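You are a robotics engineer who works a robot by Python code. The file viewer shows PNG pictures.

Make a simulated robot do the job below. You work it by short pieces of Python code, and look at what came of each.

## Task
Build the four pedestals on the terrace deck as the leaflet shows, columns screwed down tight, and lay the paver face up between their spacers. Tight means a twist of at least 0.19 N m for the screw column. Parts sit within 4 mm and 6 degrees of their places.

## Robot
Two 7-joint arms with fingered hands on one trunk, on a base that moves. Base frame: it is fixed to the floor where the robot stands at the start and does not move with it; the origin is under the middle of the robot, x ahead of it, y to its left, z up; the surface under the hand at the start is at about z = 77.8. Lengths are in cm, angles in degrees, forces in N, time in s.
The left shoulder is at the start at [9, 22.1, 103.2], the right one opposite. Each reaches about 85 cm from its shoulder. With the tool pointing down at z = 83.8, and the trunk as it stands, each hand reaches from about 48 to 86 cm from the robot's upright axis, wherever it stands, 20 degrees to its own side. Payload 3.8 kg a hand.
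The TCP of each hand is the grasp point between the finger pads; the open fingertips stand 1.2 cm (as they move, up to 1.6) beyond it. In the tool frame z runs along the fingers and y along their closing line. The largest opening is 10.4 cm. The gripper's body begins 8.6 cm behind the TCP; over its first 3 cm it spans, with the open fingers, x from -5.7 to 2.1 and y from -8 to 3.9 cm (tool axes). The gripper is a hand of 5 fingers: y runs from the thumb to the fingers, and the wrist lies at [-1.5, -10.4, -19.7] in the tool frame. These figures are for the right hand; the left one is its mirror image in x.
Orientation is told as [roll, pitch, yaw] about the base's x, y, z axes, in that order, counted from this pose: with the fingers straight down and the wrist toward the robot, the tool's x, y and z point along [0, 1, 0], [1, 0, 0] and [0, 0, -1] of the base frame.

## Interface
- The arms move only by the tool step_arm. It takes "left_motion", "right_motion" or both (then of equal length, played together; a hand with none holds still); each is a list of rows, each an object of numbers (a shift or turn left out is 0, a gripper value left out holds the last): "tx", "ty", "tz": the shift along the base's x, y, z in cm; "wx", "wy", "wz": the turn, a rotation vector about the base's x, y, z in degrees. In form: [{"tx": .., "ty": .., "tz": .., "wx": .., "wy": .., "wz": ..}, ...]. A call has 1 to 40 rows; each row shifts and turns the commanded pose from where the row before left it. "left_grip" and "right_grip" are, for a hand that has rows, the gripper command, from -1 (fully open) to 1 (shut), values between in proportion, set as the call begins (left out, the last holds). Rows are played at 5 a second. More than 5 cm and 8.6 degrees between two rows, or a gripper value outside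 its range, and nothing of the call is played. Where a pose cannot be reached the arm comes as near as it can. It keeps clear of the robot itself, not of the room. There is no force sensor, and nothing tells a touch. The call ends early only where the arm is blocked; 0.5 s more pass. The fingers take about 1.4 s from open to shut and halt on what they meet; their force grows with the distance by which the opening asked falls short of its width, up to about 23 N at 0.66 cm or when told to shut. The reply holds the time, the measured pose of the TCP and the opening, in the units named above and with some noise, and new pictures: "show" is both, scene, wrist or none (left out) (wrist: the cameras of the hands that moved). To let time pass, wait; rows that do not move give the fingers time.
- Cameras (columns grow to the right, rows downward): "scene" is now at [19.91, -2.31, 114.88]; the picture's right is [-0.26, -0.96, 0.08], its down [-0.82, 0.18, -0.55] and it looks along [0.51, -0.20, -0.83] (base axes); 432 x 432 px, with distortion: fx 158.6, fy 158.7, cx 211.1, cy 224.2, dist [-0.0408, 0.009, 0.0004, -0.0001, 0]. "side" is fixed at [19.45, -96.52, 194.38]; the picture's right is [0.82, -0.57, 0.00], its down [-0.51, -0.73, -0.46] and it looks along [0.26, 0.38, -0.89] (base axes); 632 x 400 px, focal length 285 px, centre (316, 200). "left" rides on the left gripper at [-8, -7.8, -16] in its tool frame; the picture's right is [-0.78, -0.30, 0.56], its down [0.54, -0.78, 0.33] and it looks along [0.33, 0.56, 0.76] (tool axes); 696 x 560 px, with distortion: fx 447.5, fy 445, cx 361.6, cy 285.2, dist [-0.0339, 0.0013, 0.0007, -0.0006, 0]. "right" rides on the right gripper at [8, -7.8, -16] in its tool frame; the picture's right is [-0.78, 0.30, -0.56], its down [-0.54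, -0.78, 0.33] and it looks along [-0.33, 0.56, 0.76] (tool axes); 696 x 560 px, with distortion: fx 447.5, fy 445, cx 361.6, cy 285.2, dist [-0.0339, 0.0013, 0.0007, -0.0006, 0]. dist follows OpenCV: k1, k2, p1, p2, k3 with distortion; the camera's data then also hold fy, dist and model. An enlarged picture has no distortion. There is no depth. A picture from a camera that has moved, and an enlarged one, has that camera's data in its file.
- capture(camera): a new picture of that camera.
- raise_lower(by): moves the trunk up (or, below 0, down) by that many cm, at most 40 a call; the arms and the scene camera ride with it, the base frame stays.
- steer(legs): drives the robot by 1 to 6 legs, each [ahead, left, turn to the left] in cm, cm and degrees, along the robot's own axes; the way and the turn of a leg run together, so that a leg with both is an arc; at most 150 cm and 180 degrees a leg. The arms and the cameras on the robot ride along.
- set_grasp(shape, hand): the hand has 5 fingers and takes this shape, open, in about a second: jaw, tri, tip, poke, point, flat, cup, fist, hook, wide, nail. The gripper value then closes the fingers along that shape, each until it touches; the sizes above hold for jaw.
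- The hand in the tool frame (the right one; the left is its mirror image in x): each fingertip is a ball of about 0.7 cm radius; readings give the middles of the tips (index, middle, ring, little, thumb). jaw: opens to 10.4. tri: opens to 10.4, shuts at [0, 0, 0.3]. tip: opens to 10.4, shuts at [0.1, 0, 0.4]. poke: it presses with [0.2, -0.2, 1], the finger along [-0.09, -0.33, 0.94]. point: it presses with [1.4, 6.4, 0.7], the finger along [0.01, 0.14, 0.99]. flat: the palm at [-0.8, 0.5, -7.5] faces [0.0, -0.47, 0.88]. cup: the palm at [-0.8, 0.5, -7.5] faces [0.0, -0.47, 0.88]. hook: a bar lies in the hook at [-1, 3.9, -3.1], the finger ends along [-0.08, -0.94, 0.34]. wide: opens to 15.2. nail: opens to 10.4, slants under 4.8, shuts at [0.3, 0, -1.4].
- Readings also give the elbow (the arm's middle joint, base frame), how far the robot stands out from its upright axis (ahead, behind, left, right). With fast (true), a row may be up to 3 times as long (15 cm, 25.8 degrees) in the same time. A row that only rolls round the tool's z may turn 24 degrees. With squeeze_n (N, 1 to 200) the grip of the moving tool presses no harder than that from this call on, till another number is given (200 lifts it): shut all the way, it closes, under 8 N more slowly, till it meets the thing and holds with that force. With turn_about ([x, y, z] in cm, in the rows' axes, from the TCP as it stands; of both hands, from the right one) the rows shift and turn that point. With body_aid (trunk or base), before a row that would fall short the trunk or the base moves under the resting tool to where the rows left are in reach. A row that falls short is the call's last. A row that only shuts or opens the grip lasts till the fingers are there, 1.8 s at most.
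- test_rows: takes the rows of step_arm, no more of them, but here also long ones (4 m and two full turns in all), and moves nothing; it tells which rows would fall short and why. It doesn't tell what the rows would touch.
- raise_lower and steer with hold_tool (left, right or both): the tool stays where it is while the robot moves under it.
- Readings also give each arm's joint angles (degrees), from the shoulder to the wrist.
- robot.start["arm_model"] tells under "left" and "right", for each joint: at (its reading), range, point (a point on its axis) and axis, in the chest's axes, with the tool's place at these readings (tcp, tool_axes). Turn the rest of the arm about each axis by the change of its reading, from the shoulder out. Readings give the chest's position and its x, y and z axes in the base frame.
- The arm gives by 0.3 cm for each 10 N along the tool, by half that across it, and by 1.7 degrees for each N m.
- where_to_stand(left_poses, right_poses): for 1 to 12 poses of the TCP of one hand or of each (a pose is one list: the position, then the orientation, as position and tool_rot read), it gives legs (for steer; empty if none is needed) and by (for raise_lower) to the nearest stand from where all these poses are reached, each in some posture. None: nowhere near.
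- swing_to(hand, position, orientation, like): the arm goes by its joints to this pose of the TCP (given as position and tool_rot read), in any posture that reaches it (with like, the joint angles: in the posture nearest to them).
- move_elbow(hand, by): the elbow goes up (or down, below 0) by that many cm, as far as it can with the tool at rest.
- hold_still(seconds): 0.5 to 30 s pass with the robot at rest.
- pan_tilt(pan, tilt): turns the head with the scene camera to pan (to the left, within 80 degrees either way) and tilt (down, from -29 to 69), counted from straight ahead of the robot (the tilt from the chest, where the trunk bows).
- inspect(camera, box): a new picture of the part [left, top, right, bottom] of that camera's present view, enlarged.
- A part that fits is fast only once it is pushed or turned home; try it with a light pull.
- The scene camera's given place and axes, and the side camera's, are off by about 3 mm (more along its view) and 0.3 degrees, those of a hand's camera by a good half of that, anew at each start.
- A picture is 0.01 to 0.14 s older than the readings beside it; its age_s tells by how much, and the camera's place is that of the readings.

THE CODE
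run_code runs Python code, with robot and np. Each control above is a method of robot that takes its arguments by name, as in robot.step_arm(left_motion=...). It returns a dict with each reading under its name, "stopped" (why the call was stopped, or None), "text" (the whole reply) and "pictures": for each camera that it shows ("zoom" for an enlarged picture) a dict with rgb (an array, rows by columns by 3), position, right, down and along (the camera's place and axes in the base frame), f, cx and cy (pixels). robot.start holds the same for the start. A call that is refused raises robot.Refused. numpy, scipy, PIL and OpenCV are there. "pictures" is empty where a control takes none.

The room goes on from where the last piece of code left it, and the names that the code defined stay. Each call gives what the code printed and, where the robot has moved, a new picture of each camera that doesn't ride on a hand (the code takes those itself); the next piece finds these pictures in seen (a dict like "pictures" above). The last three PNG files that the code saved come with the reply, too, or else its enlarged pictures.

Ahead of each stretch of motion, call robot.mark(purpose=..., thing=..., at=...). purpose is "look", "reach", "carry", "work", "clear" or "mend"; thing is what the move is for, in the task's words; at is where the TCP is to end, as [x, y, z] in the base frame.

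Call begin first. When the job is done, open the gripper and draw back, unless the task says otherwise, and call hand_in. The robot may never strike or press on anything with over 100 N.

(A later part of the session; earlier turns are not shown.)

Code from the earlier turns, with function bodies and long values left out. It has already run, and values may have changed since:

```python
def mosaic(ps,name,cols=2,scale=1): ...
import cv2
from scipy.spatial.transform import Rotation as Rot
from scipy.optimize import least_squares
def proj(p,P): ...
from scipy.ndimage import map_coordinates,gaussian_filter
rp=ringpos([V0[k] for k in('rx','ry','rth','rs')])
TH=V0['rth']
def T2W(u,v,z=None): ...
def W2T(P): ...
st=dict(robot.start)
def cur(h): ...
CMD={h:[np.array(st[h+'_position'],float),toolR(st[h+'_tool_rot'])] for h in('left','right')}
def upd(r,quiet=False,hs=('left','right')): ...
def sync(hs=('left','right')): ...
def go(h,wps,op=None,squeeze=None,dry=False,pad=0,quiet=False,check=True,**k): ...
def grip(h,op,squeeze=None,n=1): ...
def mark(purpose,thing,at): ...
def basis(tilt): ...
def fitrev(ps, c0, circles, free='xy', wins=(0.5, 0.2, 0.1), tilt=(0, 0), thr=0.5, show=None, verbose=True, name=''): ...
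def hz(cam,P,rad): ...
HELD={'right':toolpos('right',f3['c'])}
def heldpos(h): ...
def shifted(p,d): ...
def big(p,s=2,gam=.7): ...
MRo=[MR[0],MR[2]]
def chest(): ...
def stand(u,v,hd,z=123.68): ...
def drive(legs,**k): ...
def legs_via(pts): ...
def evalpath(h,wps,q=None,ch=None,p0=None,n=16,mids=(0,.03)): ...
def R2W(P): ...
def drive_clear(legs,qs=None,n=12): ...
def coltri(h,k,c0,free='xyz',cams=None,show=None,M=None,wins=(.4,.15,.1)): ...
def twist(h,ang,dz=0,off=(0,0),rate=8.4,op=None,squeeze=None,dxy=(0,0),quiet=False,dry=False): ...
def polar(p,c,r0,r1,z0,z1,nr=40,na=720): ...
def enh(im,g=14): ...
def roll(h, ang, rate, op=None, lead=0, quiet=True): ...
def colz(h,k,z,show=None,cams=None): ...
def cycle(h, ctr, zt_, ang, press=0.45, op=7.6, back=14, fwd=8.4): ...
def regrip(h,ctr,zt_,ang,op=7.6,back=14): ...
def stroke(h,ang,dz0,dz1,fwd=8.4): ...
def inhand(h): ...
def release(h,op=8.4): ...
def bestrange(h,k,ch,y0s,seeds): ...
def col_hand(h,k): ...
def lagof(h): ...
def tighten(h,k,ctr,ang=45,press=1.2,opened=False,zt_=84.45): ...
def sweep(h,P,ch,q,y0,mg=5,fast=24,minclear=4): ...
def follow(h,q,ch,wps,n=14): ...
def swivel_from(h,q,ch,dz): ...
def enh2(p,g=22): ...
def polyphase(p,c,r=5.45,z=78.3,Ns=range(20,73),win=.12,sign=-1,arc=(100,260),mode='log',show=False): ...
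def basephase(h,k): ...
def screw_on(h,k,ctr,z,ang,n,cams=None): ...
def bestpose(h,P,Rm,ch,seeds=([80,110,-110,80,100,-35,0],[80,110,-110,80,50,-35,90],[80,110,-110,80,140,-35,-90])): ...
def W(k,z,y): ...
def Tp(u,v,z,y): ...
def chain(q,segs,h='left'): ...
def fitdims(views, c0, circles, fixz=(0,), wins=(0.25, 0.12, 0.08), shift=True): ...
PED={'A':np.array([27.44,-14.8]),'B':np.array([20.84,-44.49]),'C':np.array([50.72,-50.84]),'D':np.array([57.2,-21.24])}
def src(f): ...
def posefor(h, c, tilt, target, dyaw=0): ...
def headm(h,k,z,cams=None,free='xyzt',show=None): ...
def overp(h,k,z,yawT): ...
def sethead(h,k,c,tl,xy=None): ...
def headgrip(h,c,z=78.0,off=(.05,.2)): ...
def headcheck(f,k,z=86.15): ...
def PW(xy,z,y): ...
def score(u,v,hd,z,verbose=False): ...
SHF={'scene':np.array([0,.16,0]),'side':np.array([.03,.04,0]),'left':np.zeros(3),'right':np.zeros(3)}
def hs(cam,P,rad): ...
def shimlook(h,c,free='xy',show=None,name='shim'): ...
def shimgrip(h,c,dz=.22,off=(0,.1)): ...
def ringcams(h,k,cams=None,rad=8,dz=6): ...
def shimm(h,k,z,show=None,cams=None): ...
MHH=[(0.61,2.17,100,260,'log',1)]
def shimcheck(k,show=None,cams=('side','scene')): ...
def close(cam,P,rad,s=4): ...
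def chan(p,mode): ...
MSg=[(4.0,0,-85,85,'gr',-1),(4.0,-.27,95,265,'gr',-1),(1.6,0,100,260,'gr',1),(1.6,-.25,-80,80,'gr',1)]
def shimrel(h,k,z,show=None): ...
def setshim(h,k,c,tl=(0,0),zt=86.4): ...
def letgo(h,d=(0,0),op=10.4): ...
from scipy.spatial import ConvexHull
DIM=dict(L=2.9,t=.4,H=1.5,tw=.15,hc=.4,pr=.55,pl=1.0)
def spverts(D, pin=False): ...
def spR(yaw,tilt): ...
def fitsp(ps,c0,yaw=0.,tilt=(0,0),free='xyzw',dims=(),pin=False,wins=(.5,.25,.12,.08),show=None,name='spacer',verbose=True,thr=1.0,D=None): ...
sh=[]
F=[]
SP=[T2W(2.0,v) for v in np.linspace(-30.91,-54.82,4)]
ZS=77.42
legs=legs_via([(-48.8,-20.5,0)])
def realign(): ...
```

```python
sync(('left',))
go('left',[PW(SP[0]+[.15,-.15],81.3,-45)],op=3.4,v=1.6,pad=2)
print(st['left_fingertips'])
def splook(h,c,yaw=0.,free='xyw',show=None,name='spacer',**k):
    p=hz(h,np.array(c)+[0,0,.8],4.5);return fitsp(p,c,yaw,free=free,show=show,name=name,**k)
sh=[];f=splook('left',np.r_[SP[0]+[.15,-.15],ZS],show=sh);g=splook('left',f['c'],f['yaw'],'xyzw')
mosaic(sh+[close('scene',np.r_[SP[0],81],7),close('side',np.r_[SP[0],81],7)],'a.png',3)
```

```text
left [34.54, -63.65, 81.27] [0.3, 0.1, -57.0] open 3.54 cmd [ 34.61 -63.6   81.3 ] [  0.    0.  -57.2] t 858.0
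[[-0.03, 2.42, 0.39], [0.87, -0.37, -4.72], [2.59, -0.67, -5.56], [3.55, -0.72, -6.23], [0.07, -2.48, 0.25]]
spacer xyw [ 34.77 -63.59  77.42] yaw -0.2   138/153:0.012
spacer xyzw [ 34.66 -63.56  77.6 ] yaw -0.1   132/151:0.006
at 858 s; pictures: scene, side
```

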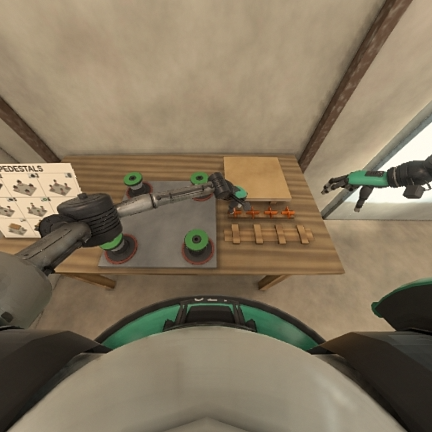

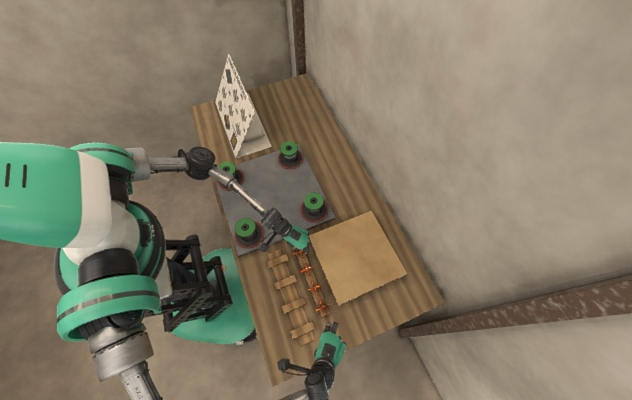

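View /workdir/runs/start0/a.png

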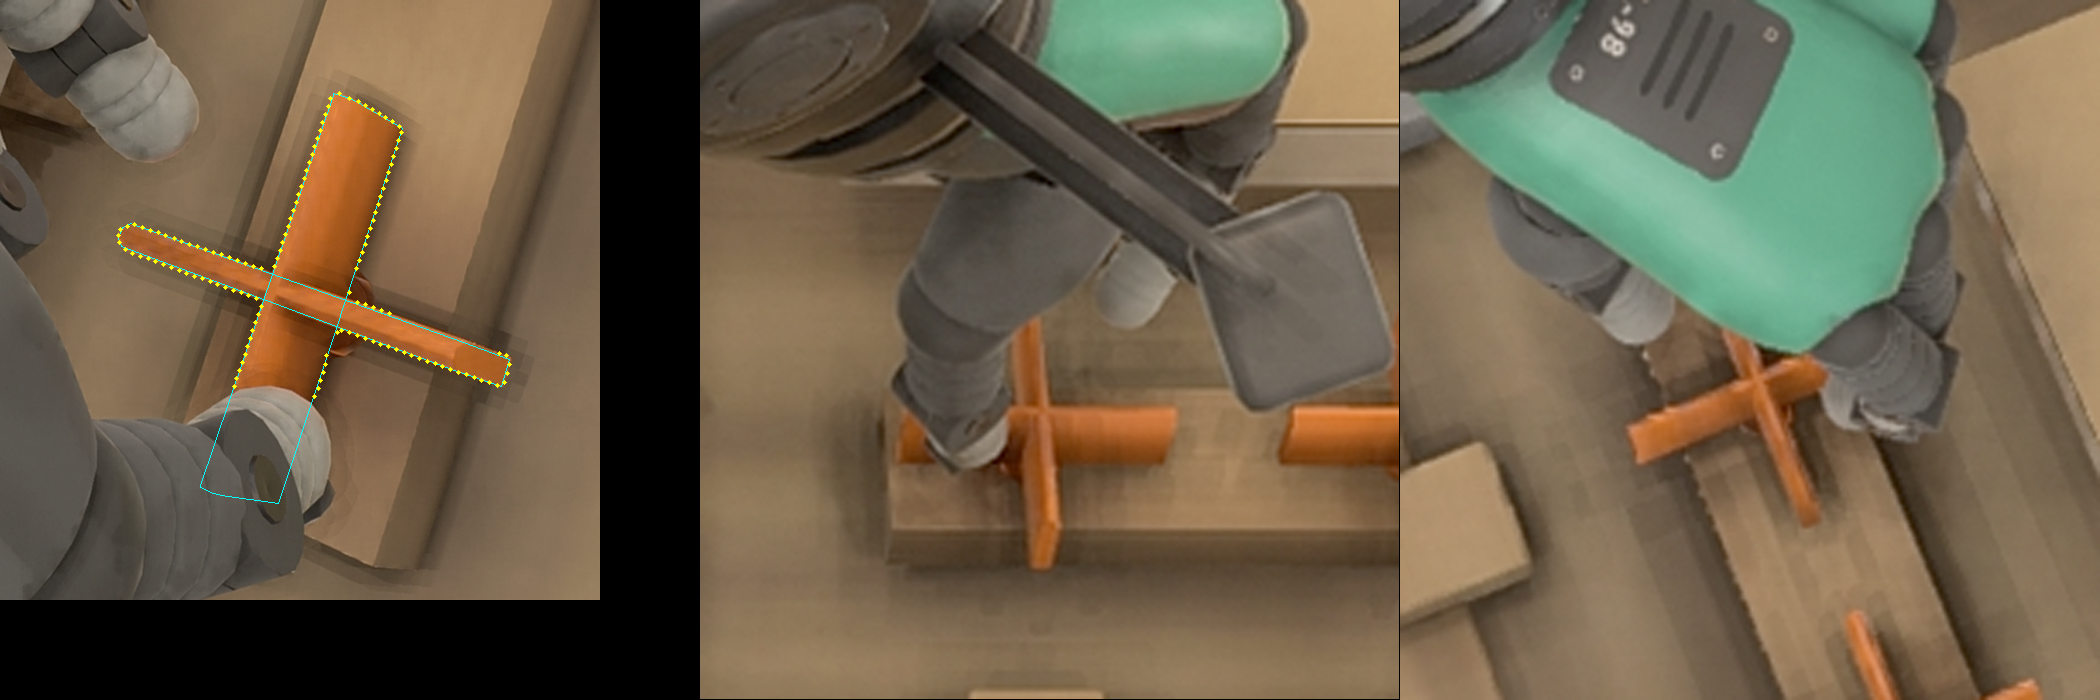

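```python
def tipsoverlay(h,cam,P,rad=4.5,s=1.3):
    p=hs(cam,P,rad);pp,Rm=cur(h);im=big(p,s)
    for t in np.array(st[h+'_fingertips'])[[0,4]]:
        X=pp+Rm@t;u=proj(p,X[None])[0];r=.7*p['f']/((X-p['position'])@np.array(p['along']))
        cv2.circle(im,(int(u[0]*s),int(u[1]*s)),int(r*s),(0,255,255),1)
    return im
P=np.r_[SP[0],80.5]
mosaic([tipsoverlay('left','left',P,4),tipsoverlay('left','scene',P,4,2),tipsoverlay('left','side',P,4,2)],'a.png',3)
```

```text
at 858 s; pictures: none, as the robot has not moved
```

View /workdir/runs/start0/a.png

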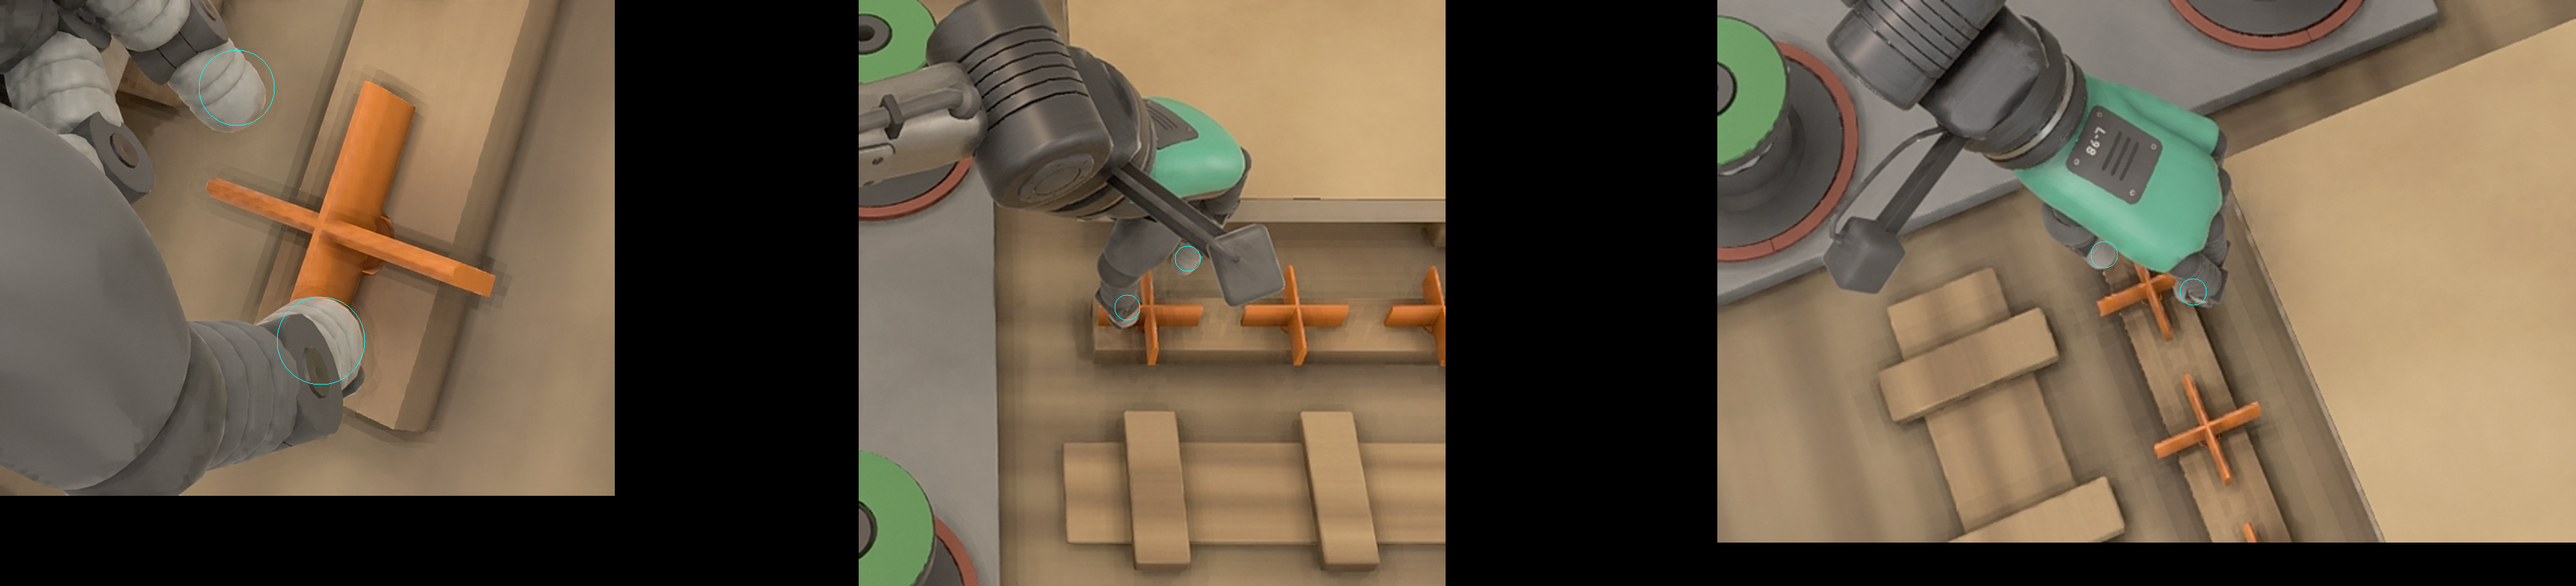

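```python
def spgrip(h,c,off=(.1,0),dz=1.35):
    p,Rm=CMD[h];pc,Rc=cur(h)
    t=p+(np.array(c)+[0,0,dz]-Rc@[off[0],off[1],0]-pc)
    go(h,[list(t+[0,0,1.5]),list(t)],v=1.2,acc=.6,blend=.6)
    f=splook(h,c,name='before closing');pp,Rm=cur(h);o=Rm.T@(f['c']-pp);print(o.round(2))
    if np.hypot(o[0]-off[0],o[1]-off[1])>.35 or abs(o[2]-dz)>.25: raise RuntimeError('off')
    grip(h,0,squeeze=8,n=4);sh=[]
    f=splook(h,f['c'],f['yaw'],'xyw',show=sh,name='gripped',wins=(.3,.15,.08))
    pp,Rm=cur(h);HELD[h]=Rm.T@(f['c']-pp);print(HELD[h].round(2))
    mosaic(sh+[close('scene',np.array(c)+[0,0,1.5],5),close('side',np.array(c)+[0,0,1.5],5)],'a.png',3);return f
f=spgrip('left',[34.73,-63.58,77.48])
```

```text
left [34.68, -63.72, 78.7] [0.3, 0.1, -57.0] open 3.54 cmd [ 34.71 -63.58  78.86] [  0.    0.  -57.2] t 859.5
before closing xyw [ 34.66 -63.7   77.48] yaw -0.3   132/150:0.007
[-0.01 -0.03  1.22]
left [34.69, -63.7, 78.68] [0.3, 0.1, -57.0] open 0.82 cmd [ 34.71 -63.58  78.86] [  0.    0.  -57.2] t 862.0
 tips [[-0.1, 1.16, 0.4], [0.97, -0.42, -5.53], [2.43, -0.57, -6.21], [3.57, -0.7, -6.8], [0.01, -1.09, 0.29]]
gripped xyw [ 34.78 -63.85  77.48] yaw -2.2   124/124:0.016
[-0.01  0.17  1.2 ]
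at 862 s; pictures: scene, side
```

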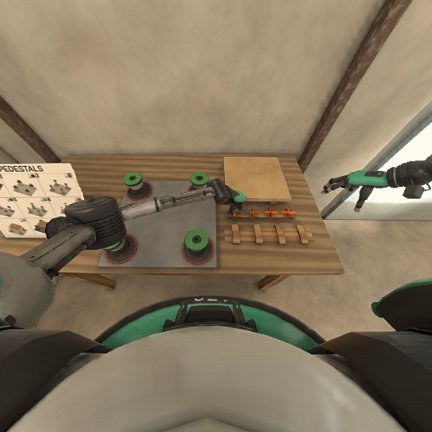

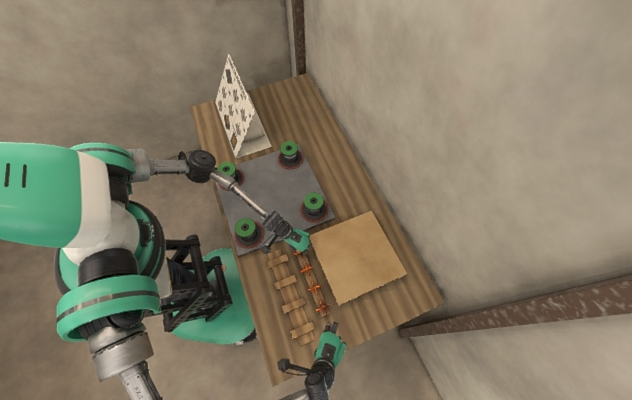

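View /workdir/runs/start0/a.png

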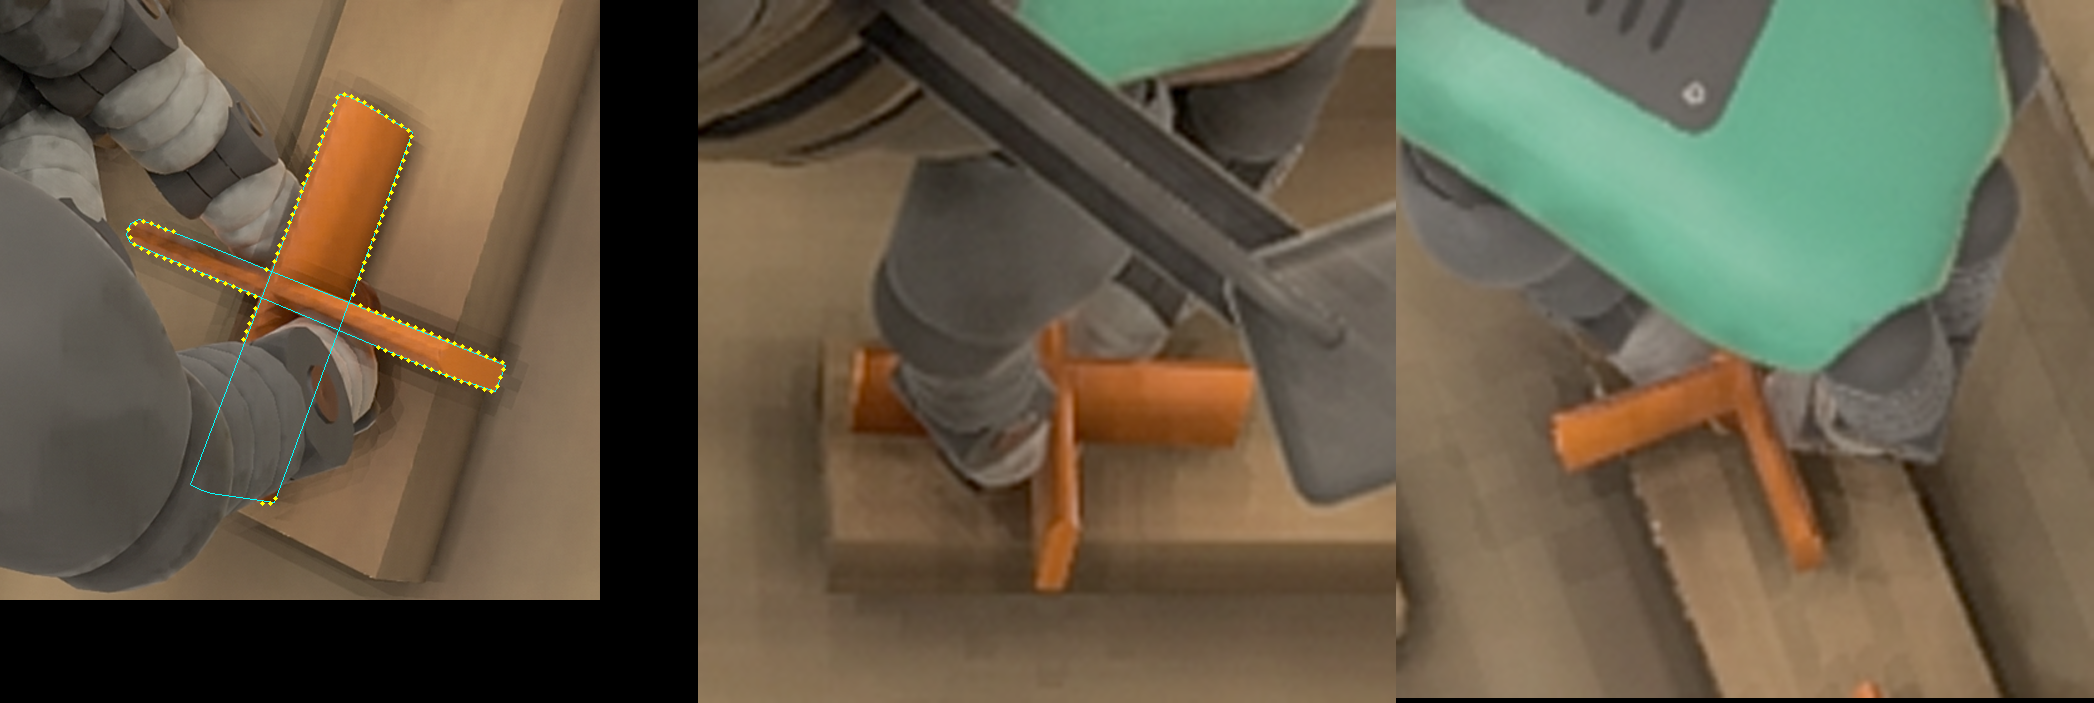

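```python
mark('carry','spacer',PW(PED['D'],87.7,45))
p0=CMD['left'][0]
go('left',[list(p0+[0,0,3.2])],v=.8,acc=.3,pad=1)
c=heldpos('left');sh=[]
ps=[hs(cam,c+[0,0,.5],4.5) for cam in ('left','scene','side')]
g=fitsp(ps[0],c,f['yaw'],free='xyzwt',name='hand',show=sh)
g2=fitsp(ps[1:],c,f['yaw'],free='xyzwt',name='room',show=sh)
print(st['left_fingertips']);mosaic(sh,'a.png',3)
```

```text
left [34.76, -63.64, 82.01] [0.3, 0.1, -57.0] open 0.76 cmd [ 34.71 -63.58  82.06] [  0.    0.  -57.2] t 864.0
hand xyzwt [ 34.69 -63.62  80.74] yaw -1.0 [2.1 0.8]  117/123:0.001
room xyzwt [ 34.55 -63.54  80.6 ] yaw -1.1 [ 1.2 -0.1]  111/112:0.000 77/78:-0.003
[[-0.1, 1.06, 0.38], [0.74, -0.18, -5.91], [2.47, -0.42, -6.61], [3.73, -0.61, -7.12], [0.01, -1.09, 0.29]]
at 864 s; pictures: scene, side, a.png
```

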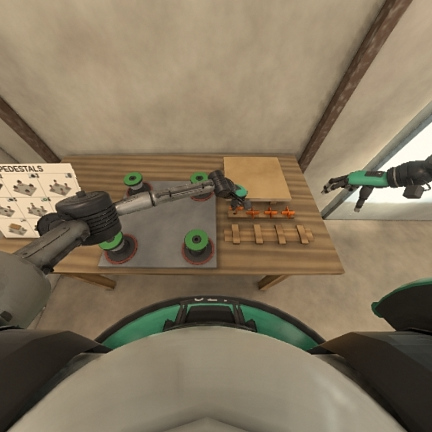

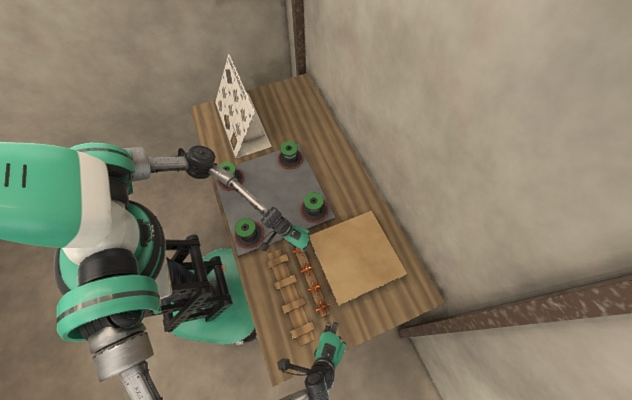

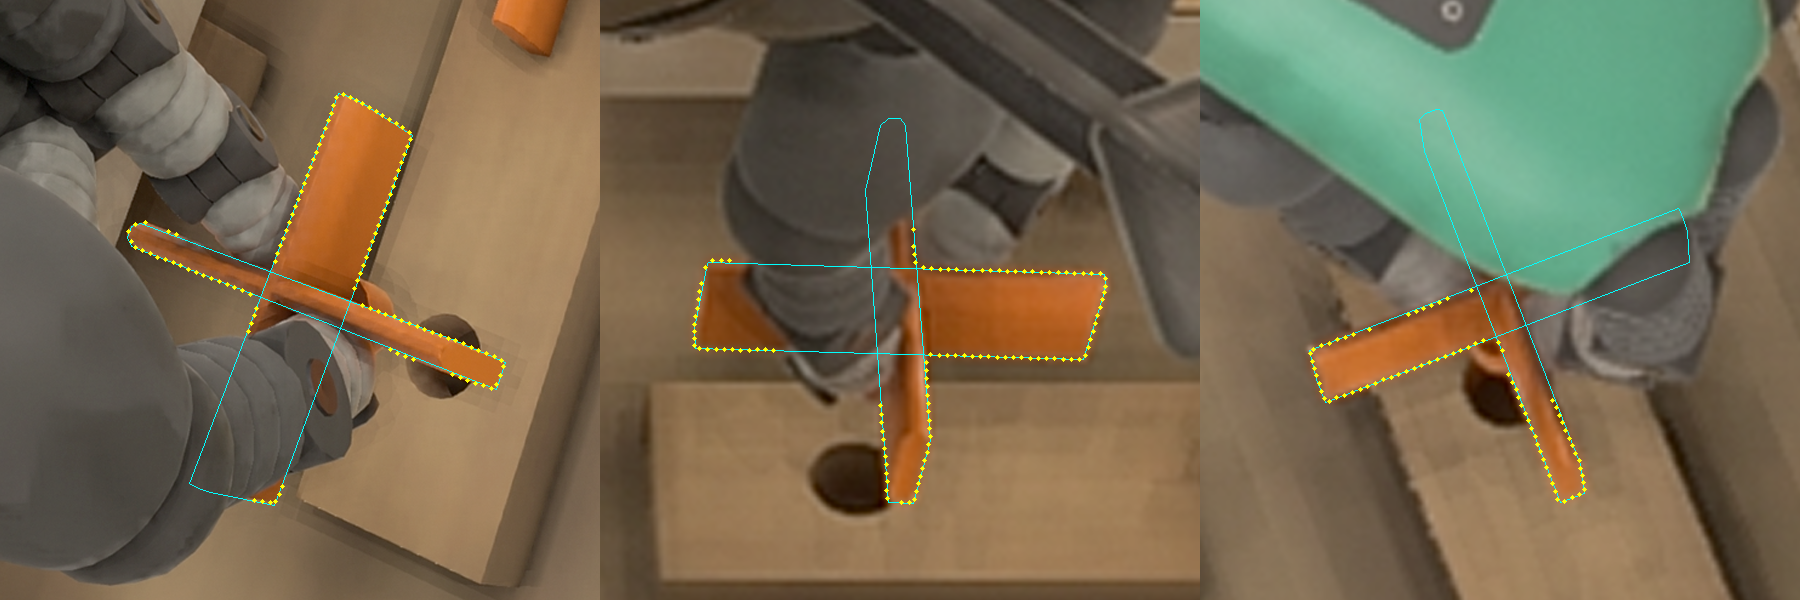

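```python
h_=fitsp([shifted(ps[0],g2['c']-g['c'])]+ps[1:],g2['c'],g2['yaw'],g2['tilt'],free='xyzwt',pin=True,dims=('pr','pl'),wins=(.3,.2,.1),D=dict(DIM,pl=.7))
pp,Rm=cur('left');HELD['left']=Rm.T@(g['c']-pp);print(HELD['left'])
wps=[list(p0+[0,0,13])+[0,0,TH-45],overp('left','D',91,45+1.1),overp('left','D',88.0,45+1.1)]
print(evalpath('left',wps))
go('left',wps,v=3.5,acc=.9,blend=3.5,pad=1)
def spm(h,k,z,yaw=0.,tilt=(0,0),show=None,pin=False):
    # the held spacer against pedestal k: every camera is set on the shim's rim or the ring
    c0=np.r_[PED[k],z];PS=[];ct=np.r_[rp[k],78.17]
    for cam in (h,'scene','side'):
        p=hz(cam,np.r_[PED[k],87],5)
        if cam==h:
            p8=hz(h,ct+[0,0,6],8);p=shifted(p,ct-fitrev(p8,ct,MRo,'xy',wins=(.6,.25,.1),verbose=False)['c'])
        else: p=shifted(p,SHF[cam])
        try:
            a=fitrev(p,np.r_[SHC[k],86.46],MSg[:1]+[(1.6,0,100,260,'gr',1),(1.6,0,-80,80,'gr',1)],'xy',wins=(.25,.1),verbose=False)
            print('  ',cam,'shim seen at',(a['c'][:2]-SHC[k]).round(2),[len(x[2]) for x in a['inl']])
            if cam==h: p=shifted(p,np.r_[SHC[k],86.46]-a['c'])
        except Exception as e: print(cam,e)
        PS.append(p)
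    f=fitsp(PS,c0,yaw,tilt,free='xyzwt',pin=pin,show=show,name='all')
    for nm,q in (('hand',PS[:1]),('room',PS[1:])):
        try: fitsp(q,f['c'],f['yaw'],f['tilt'],free='xyzwt',wins=(.2,.1,.08),pin=pin,name=nm)
        except Exception as e: print(nm,e)
    print('hole',PED[k]);return f
SHC={}
def pedm(k,cams=('scene','side')):
    PS=[hs(c,np.r_[PED[k],86.5],5) for c in cams]
    a=fitrev(PS,np.r_[PED[k],86.46],MSg[:1]+[(1.6,0,100,260,'gr',1),(1.6,0,-80,80,'gr',1)],'xy',wins=(.3,.1),name='shim '+k)
    b=fitrev(PS,np.r_[PED[k],84.26],MHH+[(1.39,2.19,0,360,'log',-1)],'xy',wins=(.2,.1),name='hole '+k)
    return a['c'][:2],b['c'][:2]
for k in 'ABC': SHC[k],PED[k]=pedm(k)
mosaic([big(hz('left',np.r_[PED['D'],87],5),1.25),close('scene',np.r_[PED['D'],87],5),close('side',np.r_[PED['D'],87],5)],'a.png',3)
```

```text
spacer xyzwt [ 34.56 -63.55  80.59] yaw -1.4 [1.1 0.6] {'pr': np.float64(0.58), 'pl': np.float64(0.713)} 121/123:0.006 105/107:-0.002 68/81:-0.005
[-0.04882664 -0.05360866  1.27297224]
[((9.6, 'hand'), 'at', [57.0, -21.0, 90.0], 'err', np.float64(0.0), 'end elbow', [19.0, -10.0, 114.0], (9.8, 'hand'), 'marg', 35), ((9.6, 'hand'), 'at', [57.0, -21.0, 90.0], 'err', np.float64(0.0), 'end elbow', [19.0, -10.0, 113.0], (9.8, 'hand'), 'marg', 35)]
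left [56.98, -21.11, 89.28] [-0.2, 0.1, 34.1] open 0.69 cmd [ 57.09 -21.16  89.27] [ 0.   0.  33.9] t 868.7
shim A xy [ 27.53 -14.83  86.46]  43/43:-0.001 40/40:0.001 40/40:-0.004 43/43:0.008 34/34:-0.023 39/39:-0.005
hole A xy [ 27.54 -14.82  84.26]  40/40:0.026 90/90:0.005 40/40:-0.013 84/90:-0.012
shim B xy [ 20.92 -44.55  86.46]  43/43:-0.007 40/40:0.011 40/40:-0.007 42/42:0.012 40/40:-0.019 40/40:-0.003
hole B xy [ 20.93 -44.49  84.26]  23/39:0.047 90/90:0.009 38/38:0.008 90/90:-0.003
shim C xy [ 50.55 -50.72  86.46]  43/43:0.002 40/40:-0.005 39/39:-0.006 43/43:-0.001 40/40:-0.011 40/40:-0.013
hole C xy [ 50.64 -50.73  84.26]  40/40:-0.005 74/82:-0.021 40/40:-0.008 80/90:-0.009
at 869 s; pictures: scene, side
```

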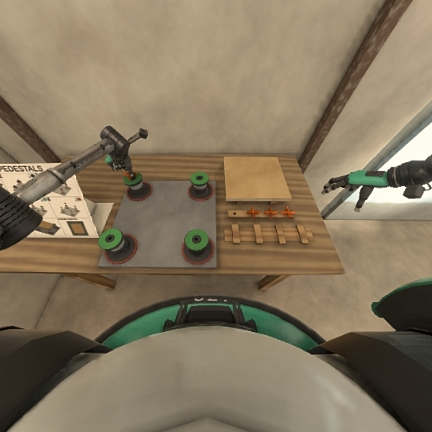

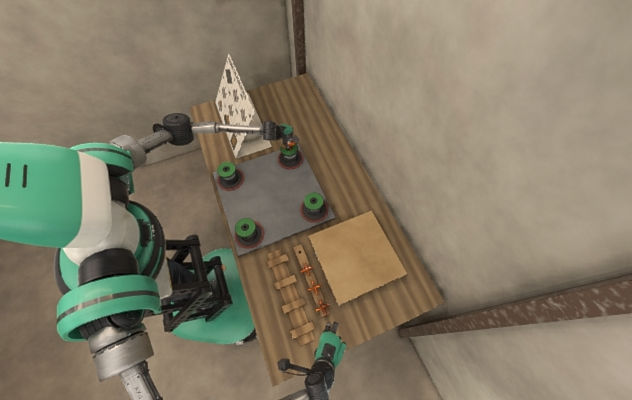

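View /workdir/runs/start0/a.png

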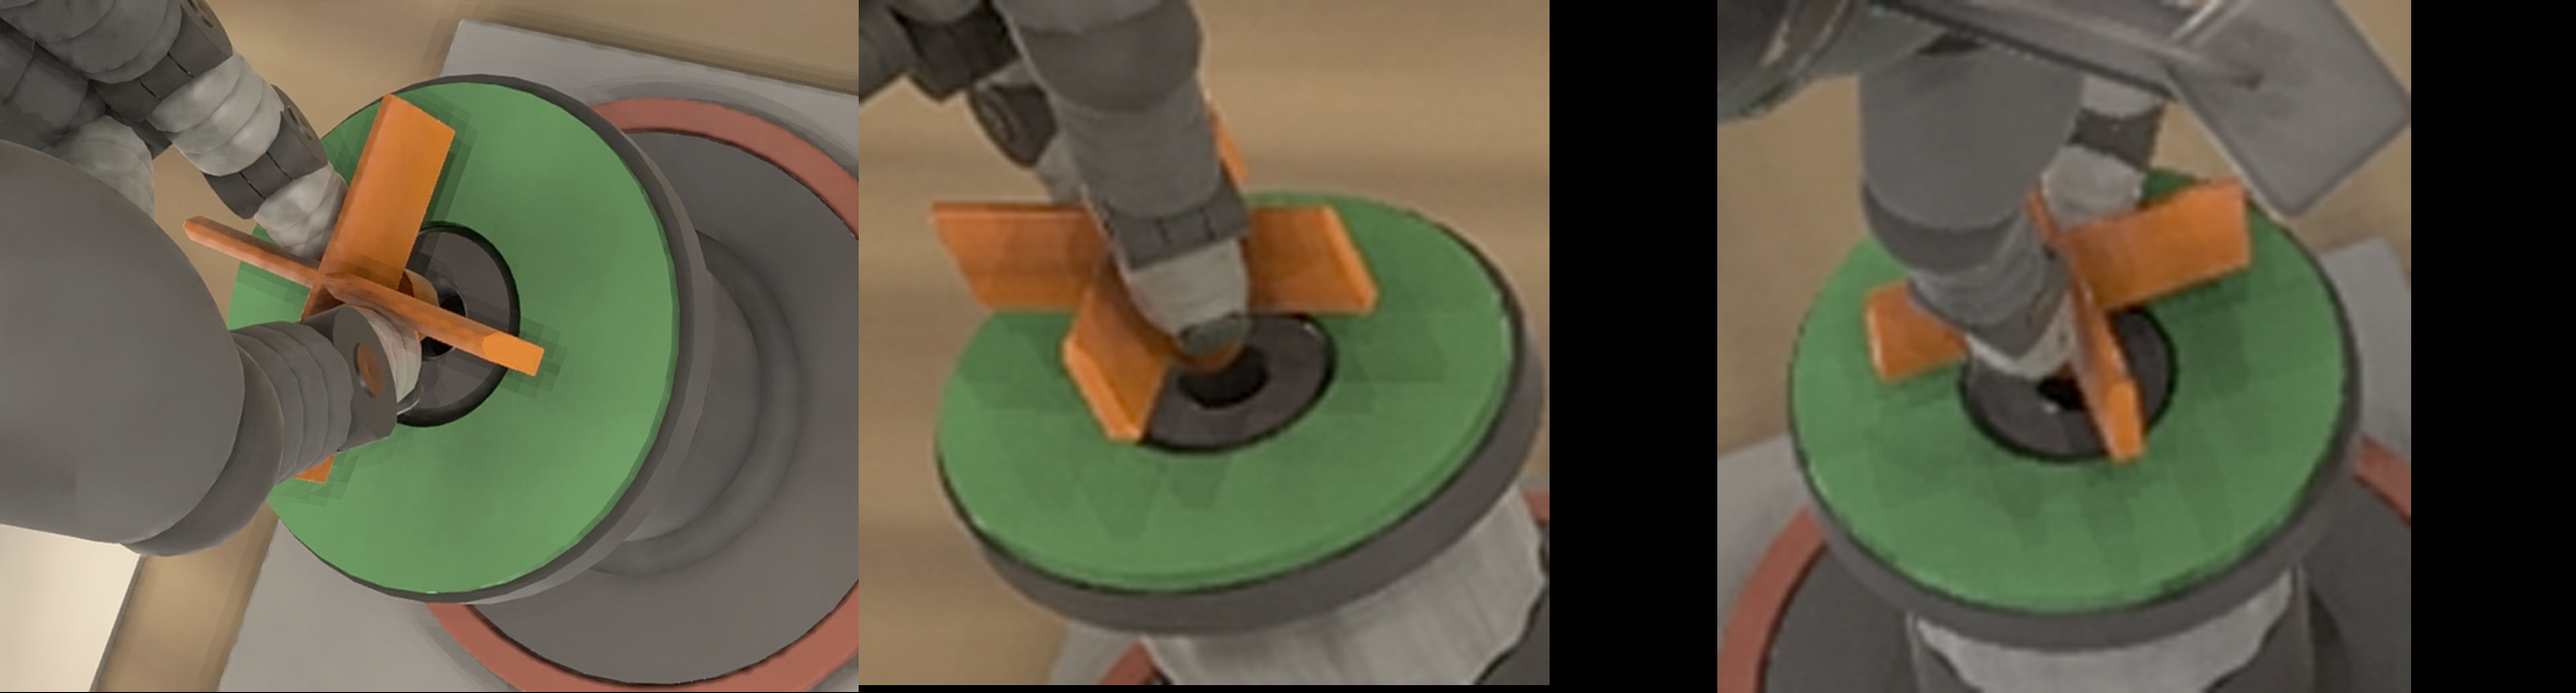

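```python
DIM.update(pr=.57,pl=.75)
SHC['D'],hD=pedm('D');print(PED['D'],hD)
sh=[];f=spm('left','D',88.0,show=sh,pin=True);mosaic(sh,'a.png',3)
for p in f['ps']: fitrev(p,np.r_[PED['D'],84.26],MHH+[(1.39,2.19,0,360,'log',-1)],'xy',wins=(.15,.08),name='hole/boss')
```

```text
shim D xy [ 57.01 -21.22  86.46]  25/29:-0.003 36/37:0.002 1/2:-0.050 22/22:0.003 29/32:-0.009 8/9:-0.015
hole D xy [ 57.06 -21.24  84.26]  37/37:0.022 42/48:-0.009 33/37:-0.005 43/57:-0.029
[ 57.07 -21.23] [ 57.0636654  -21.23758451]
   left shim seen at [0.04 0.07] [25, 37, 5]
   scene shim seen at [0.04 0.01] [30, 34, 1]
   side shim seen at [0.   0.02] [22, 32, 10]
all xyzwt [ 57.08 -21.2   87.84] yaw -0.8 [-0.7 -0.1]  110/115:0.007 105/107:-0.000 86/86:0.008
hand xyzwt [ 57.07 -21.28  87.99] yaw -0.8 [-0.9  0.1]  115/116:0.004
room xyzwt [ 57.09 -21.21  87.82] yaw -1.2 [-1.   0.1]  108/111:-0.001 88/88:0.005
hole [ 57.07 -21.23]
hole/boss xy [ 57.07 -21.25  84.26]  30/33:-0.005 48/57:0.008
hole/boss xy [ 57.08 -21.23  84.26]  37/37:0.009 34/36:-0.026
hole/boss xy [ 57.05 -21.16  84.26]  21/24:-0.012 60/64:-0.001
at 869 s; pictures: a.png
```

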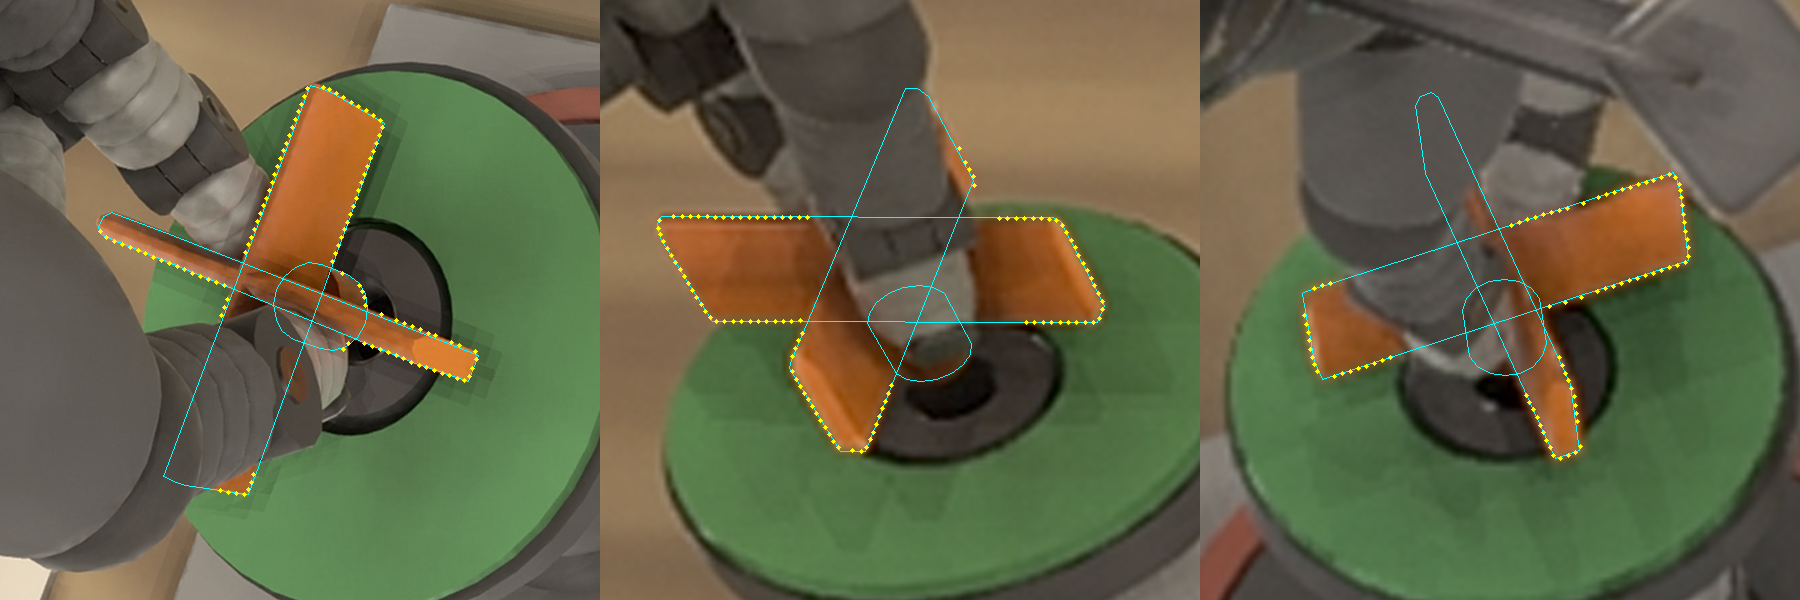

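```python
print({k:W2T(PED[k]).round(2) for k in 'ABCD'})
def setsp(h,k,c,yaw,tl,zt=86.25,yt=0.):
    w1=posefor(h,c,tl,[*PED[k],87.45],dyaw=yt-yaw);w2=posefor(h,c,tl,[*PED[k],zt],dyaw=yt-yaw)
    mark('carry','spacer',w2[:3])
    go(h,[list(w1),list(w2)],v=0.4,acc=.3,blend=.1,pad=1)
    sh=[];f=spm(h,k,86.5,show=sh);mosaic(sh,'a.png',3);print(st[h+'_fingertips']);return f
f=setsp('left','D',[57.08,-21.22,87.86],-.9,(-.8,0))
```

```text
{'A': array([-15.03,  15.16]), 'B': array([-15.23, -15.24]), 'C': array([ 15.13, -15.06]), 'D': array([15.18, 15.13])}
left [56.97, -21.23, 87.83] [0.4, -0.5, 34.8] open 0.7 cmd [ 57.08 -21.19  87.66] [ 0.7 -0.4 34.8] t 870.4
   left shim seen at [0.04 0.06] [19, 30, 5]
   scene shim seen at [ 0.01 -0.  ] [28, 21, 3]
   side shim seen at [0.02 0.06] [14, 29, 3]
all xyzwt [ 57.07 -21.26  86.57] yaw 0.2 [-0.8  0.3]  110/126:0.009 57/57:0.004 65/65:0.006
hand xyzwt [ 57.08 -21.31  86.61] yaw 0.2 [-0.7 -1. ]  122/124:0.005
room xyzwt [ 57.07 -21.25  86.56] yaw 0.3 [-0.6  0.6]  54/54:0.003 67/67:0.004
hole [ 57.07 -21.23]
[[-0.1, 1.06, 0.38], [0.74, -0.18, -5.91], [2.47, -0.42, -6.61], [3.73, -0.61, -7.12], [0.03, -1.02, 0.39]]
at 871 s; pictures: scene, side, a.png
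```

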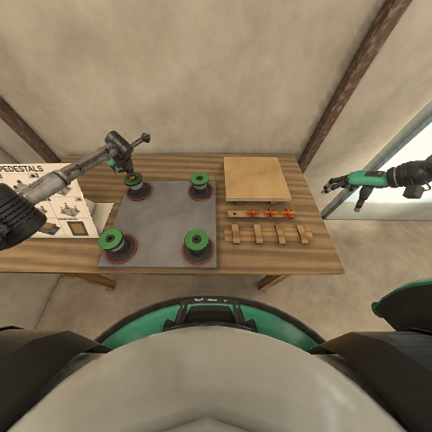

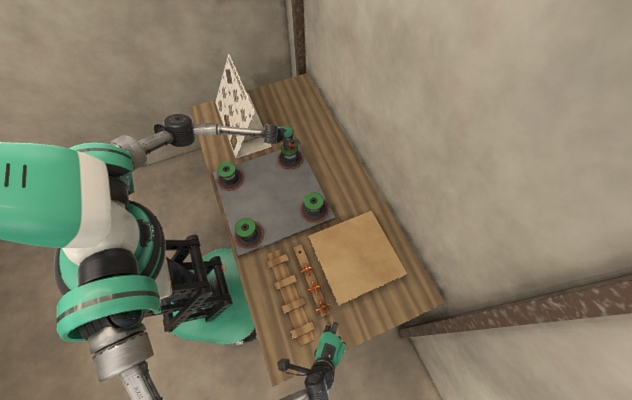

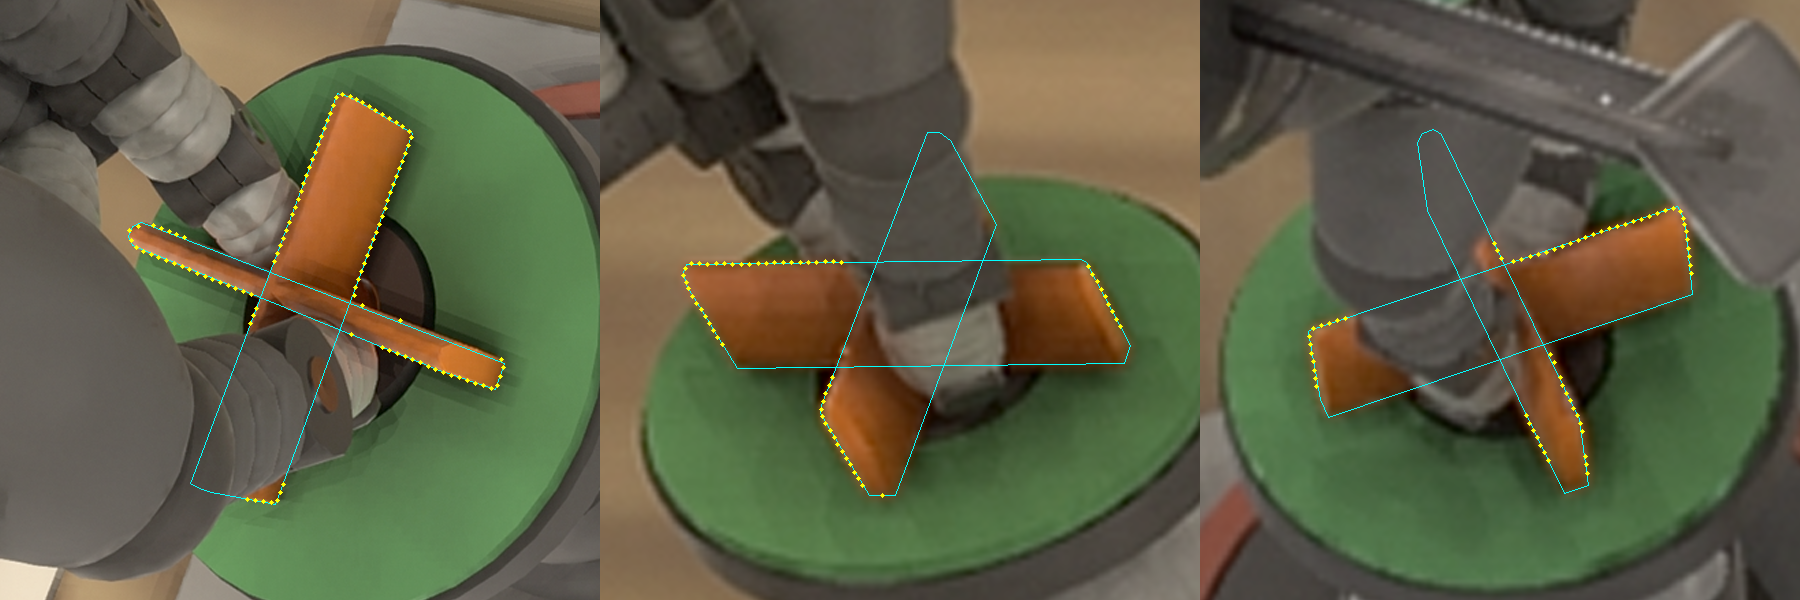

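```python
p0=CMD['left'][0];mark('work','spacer',p0-[0,0,.2])
go('left',[list(p0-[0,0,.2])],v=.4,pad=1)
f=spm('left','D',86.5)
cs=[(7.5,-27),(7.5,-56.7),(37.3,-56.7),(37.3,-27)]
mosaic([close(c,np.r_[T2W(*x),80.5],2.5) for c in ('scene','side') for x in cs],'a.png',4,scale=.75)
```

```text
left [56.99, -21.2, 87.85] [0.4, -0.6, 34.9] open 0.85 cmd [ 57.08 -21.19  87.46] [ 0.7 -0.4 34.8] t 871.1
   left shim seen at [0.05 0.07] [18, 31, 5]
   scene shim seen at [-0. -0.] [29, 22, 3]
   side shim seen at [0.02 0.06] [17, 26, 5]
all xyzwt [ 57.07 -21.24  86.54] yaw 0.4 [-0.7  0.8]  105/118:0.009 62/62:0.002 69/69:0.006
hand xyzwt [ 57.05 -21.31  86.64] yaw 0.7 [-0.6  1. ]  111/122:0.004
room xyzwt [ 57.08 -21.24  86.53] yaw 0.1 [-0.7  0.7]  60/60:0.003 66/66:0.008
hole [ 57.07 -21.23]
at 871 s; pictures: scene, side
```

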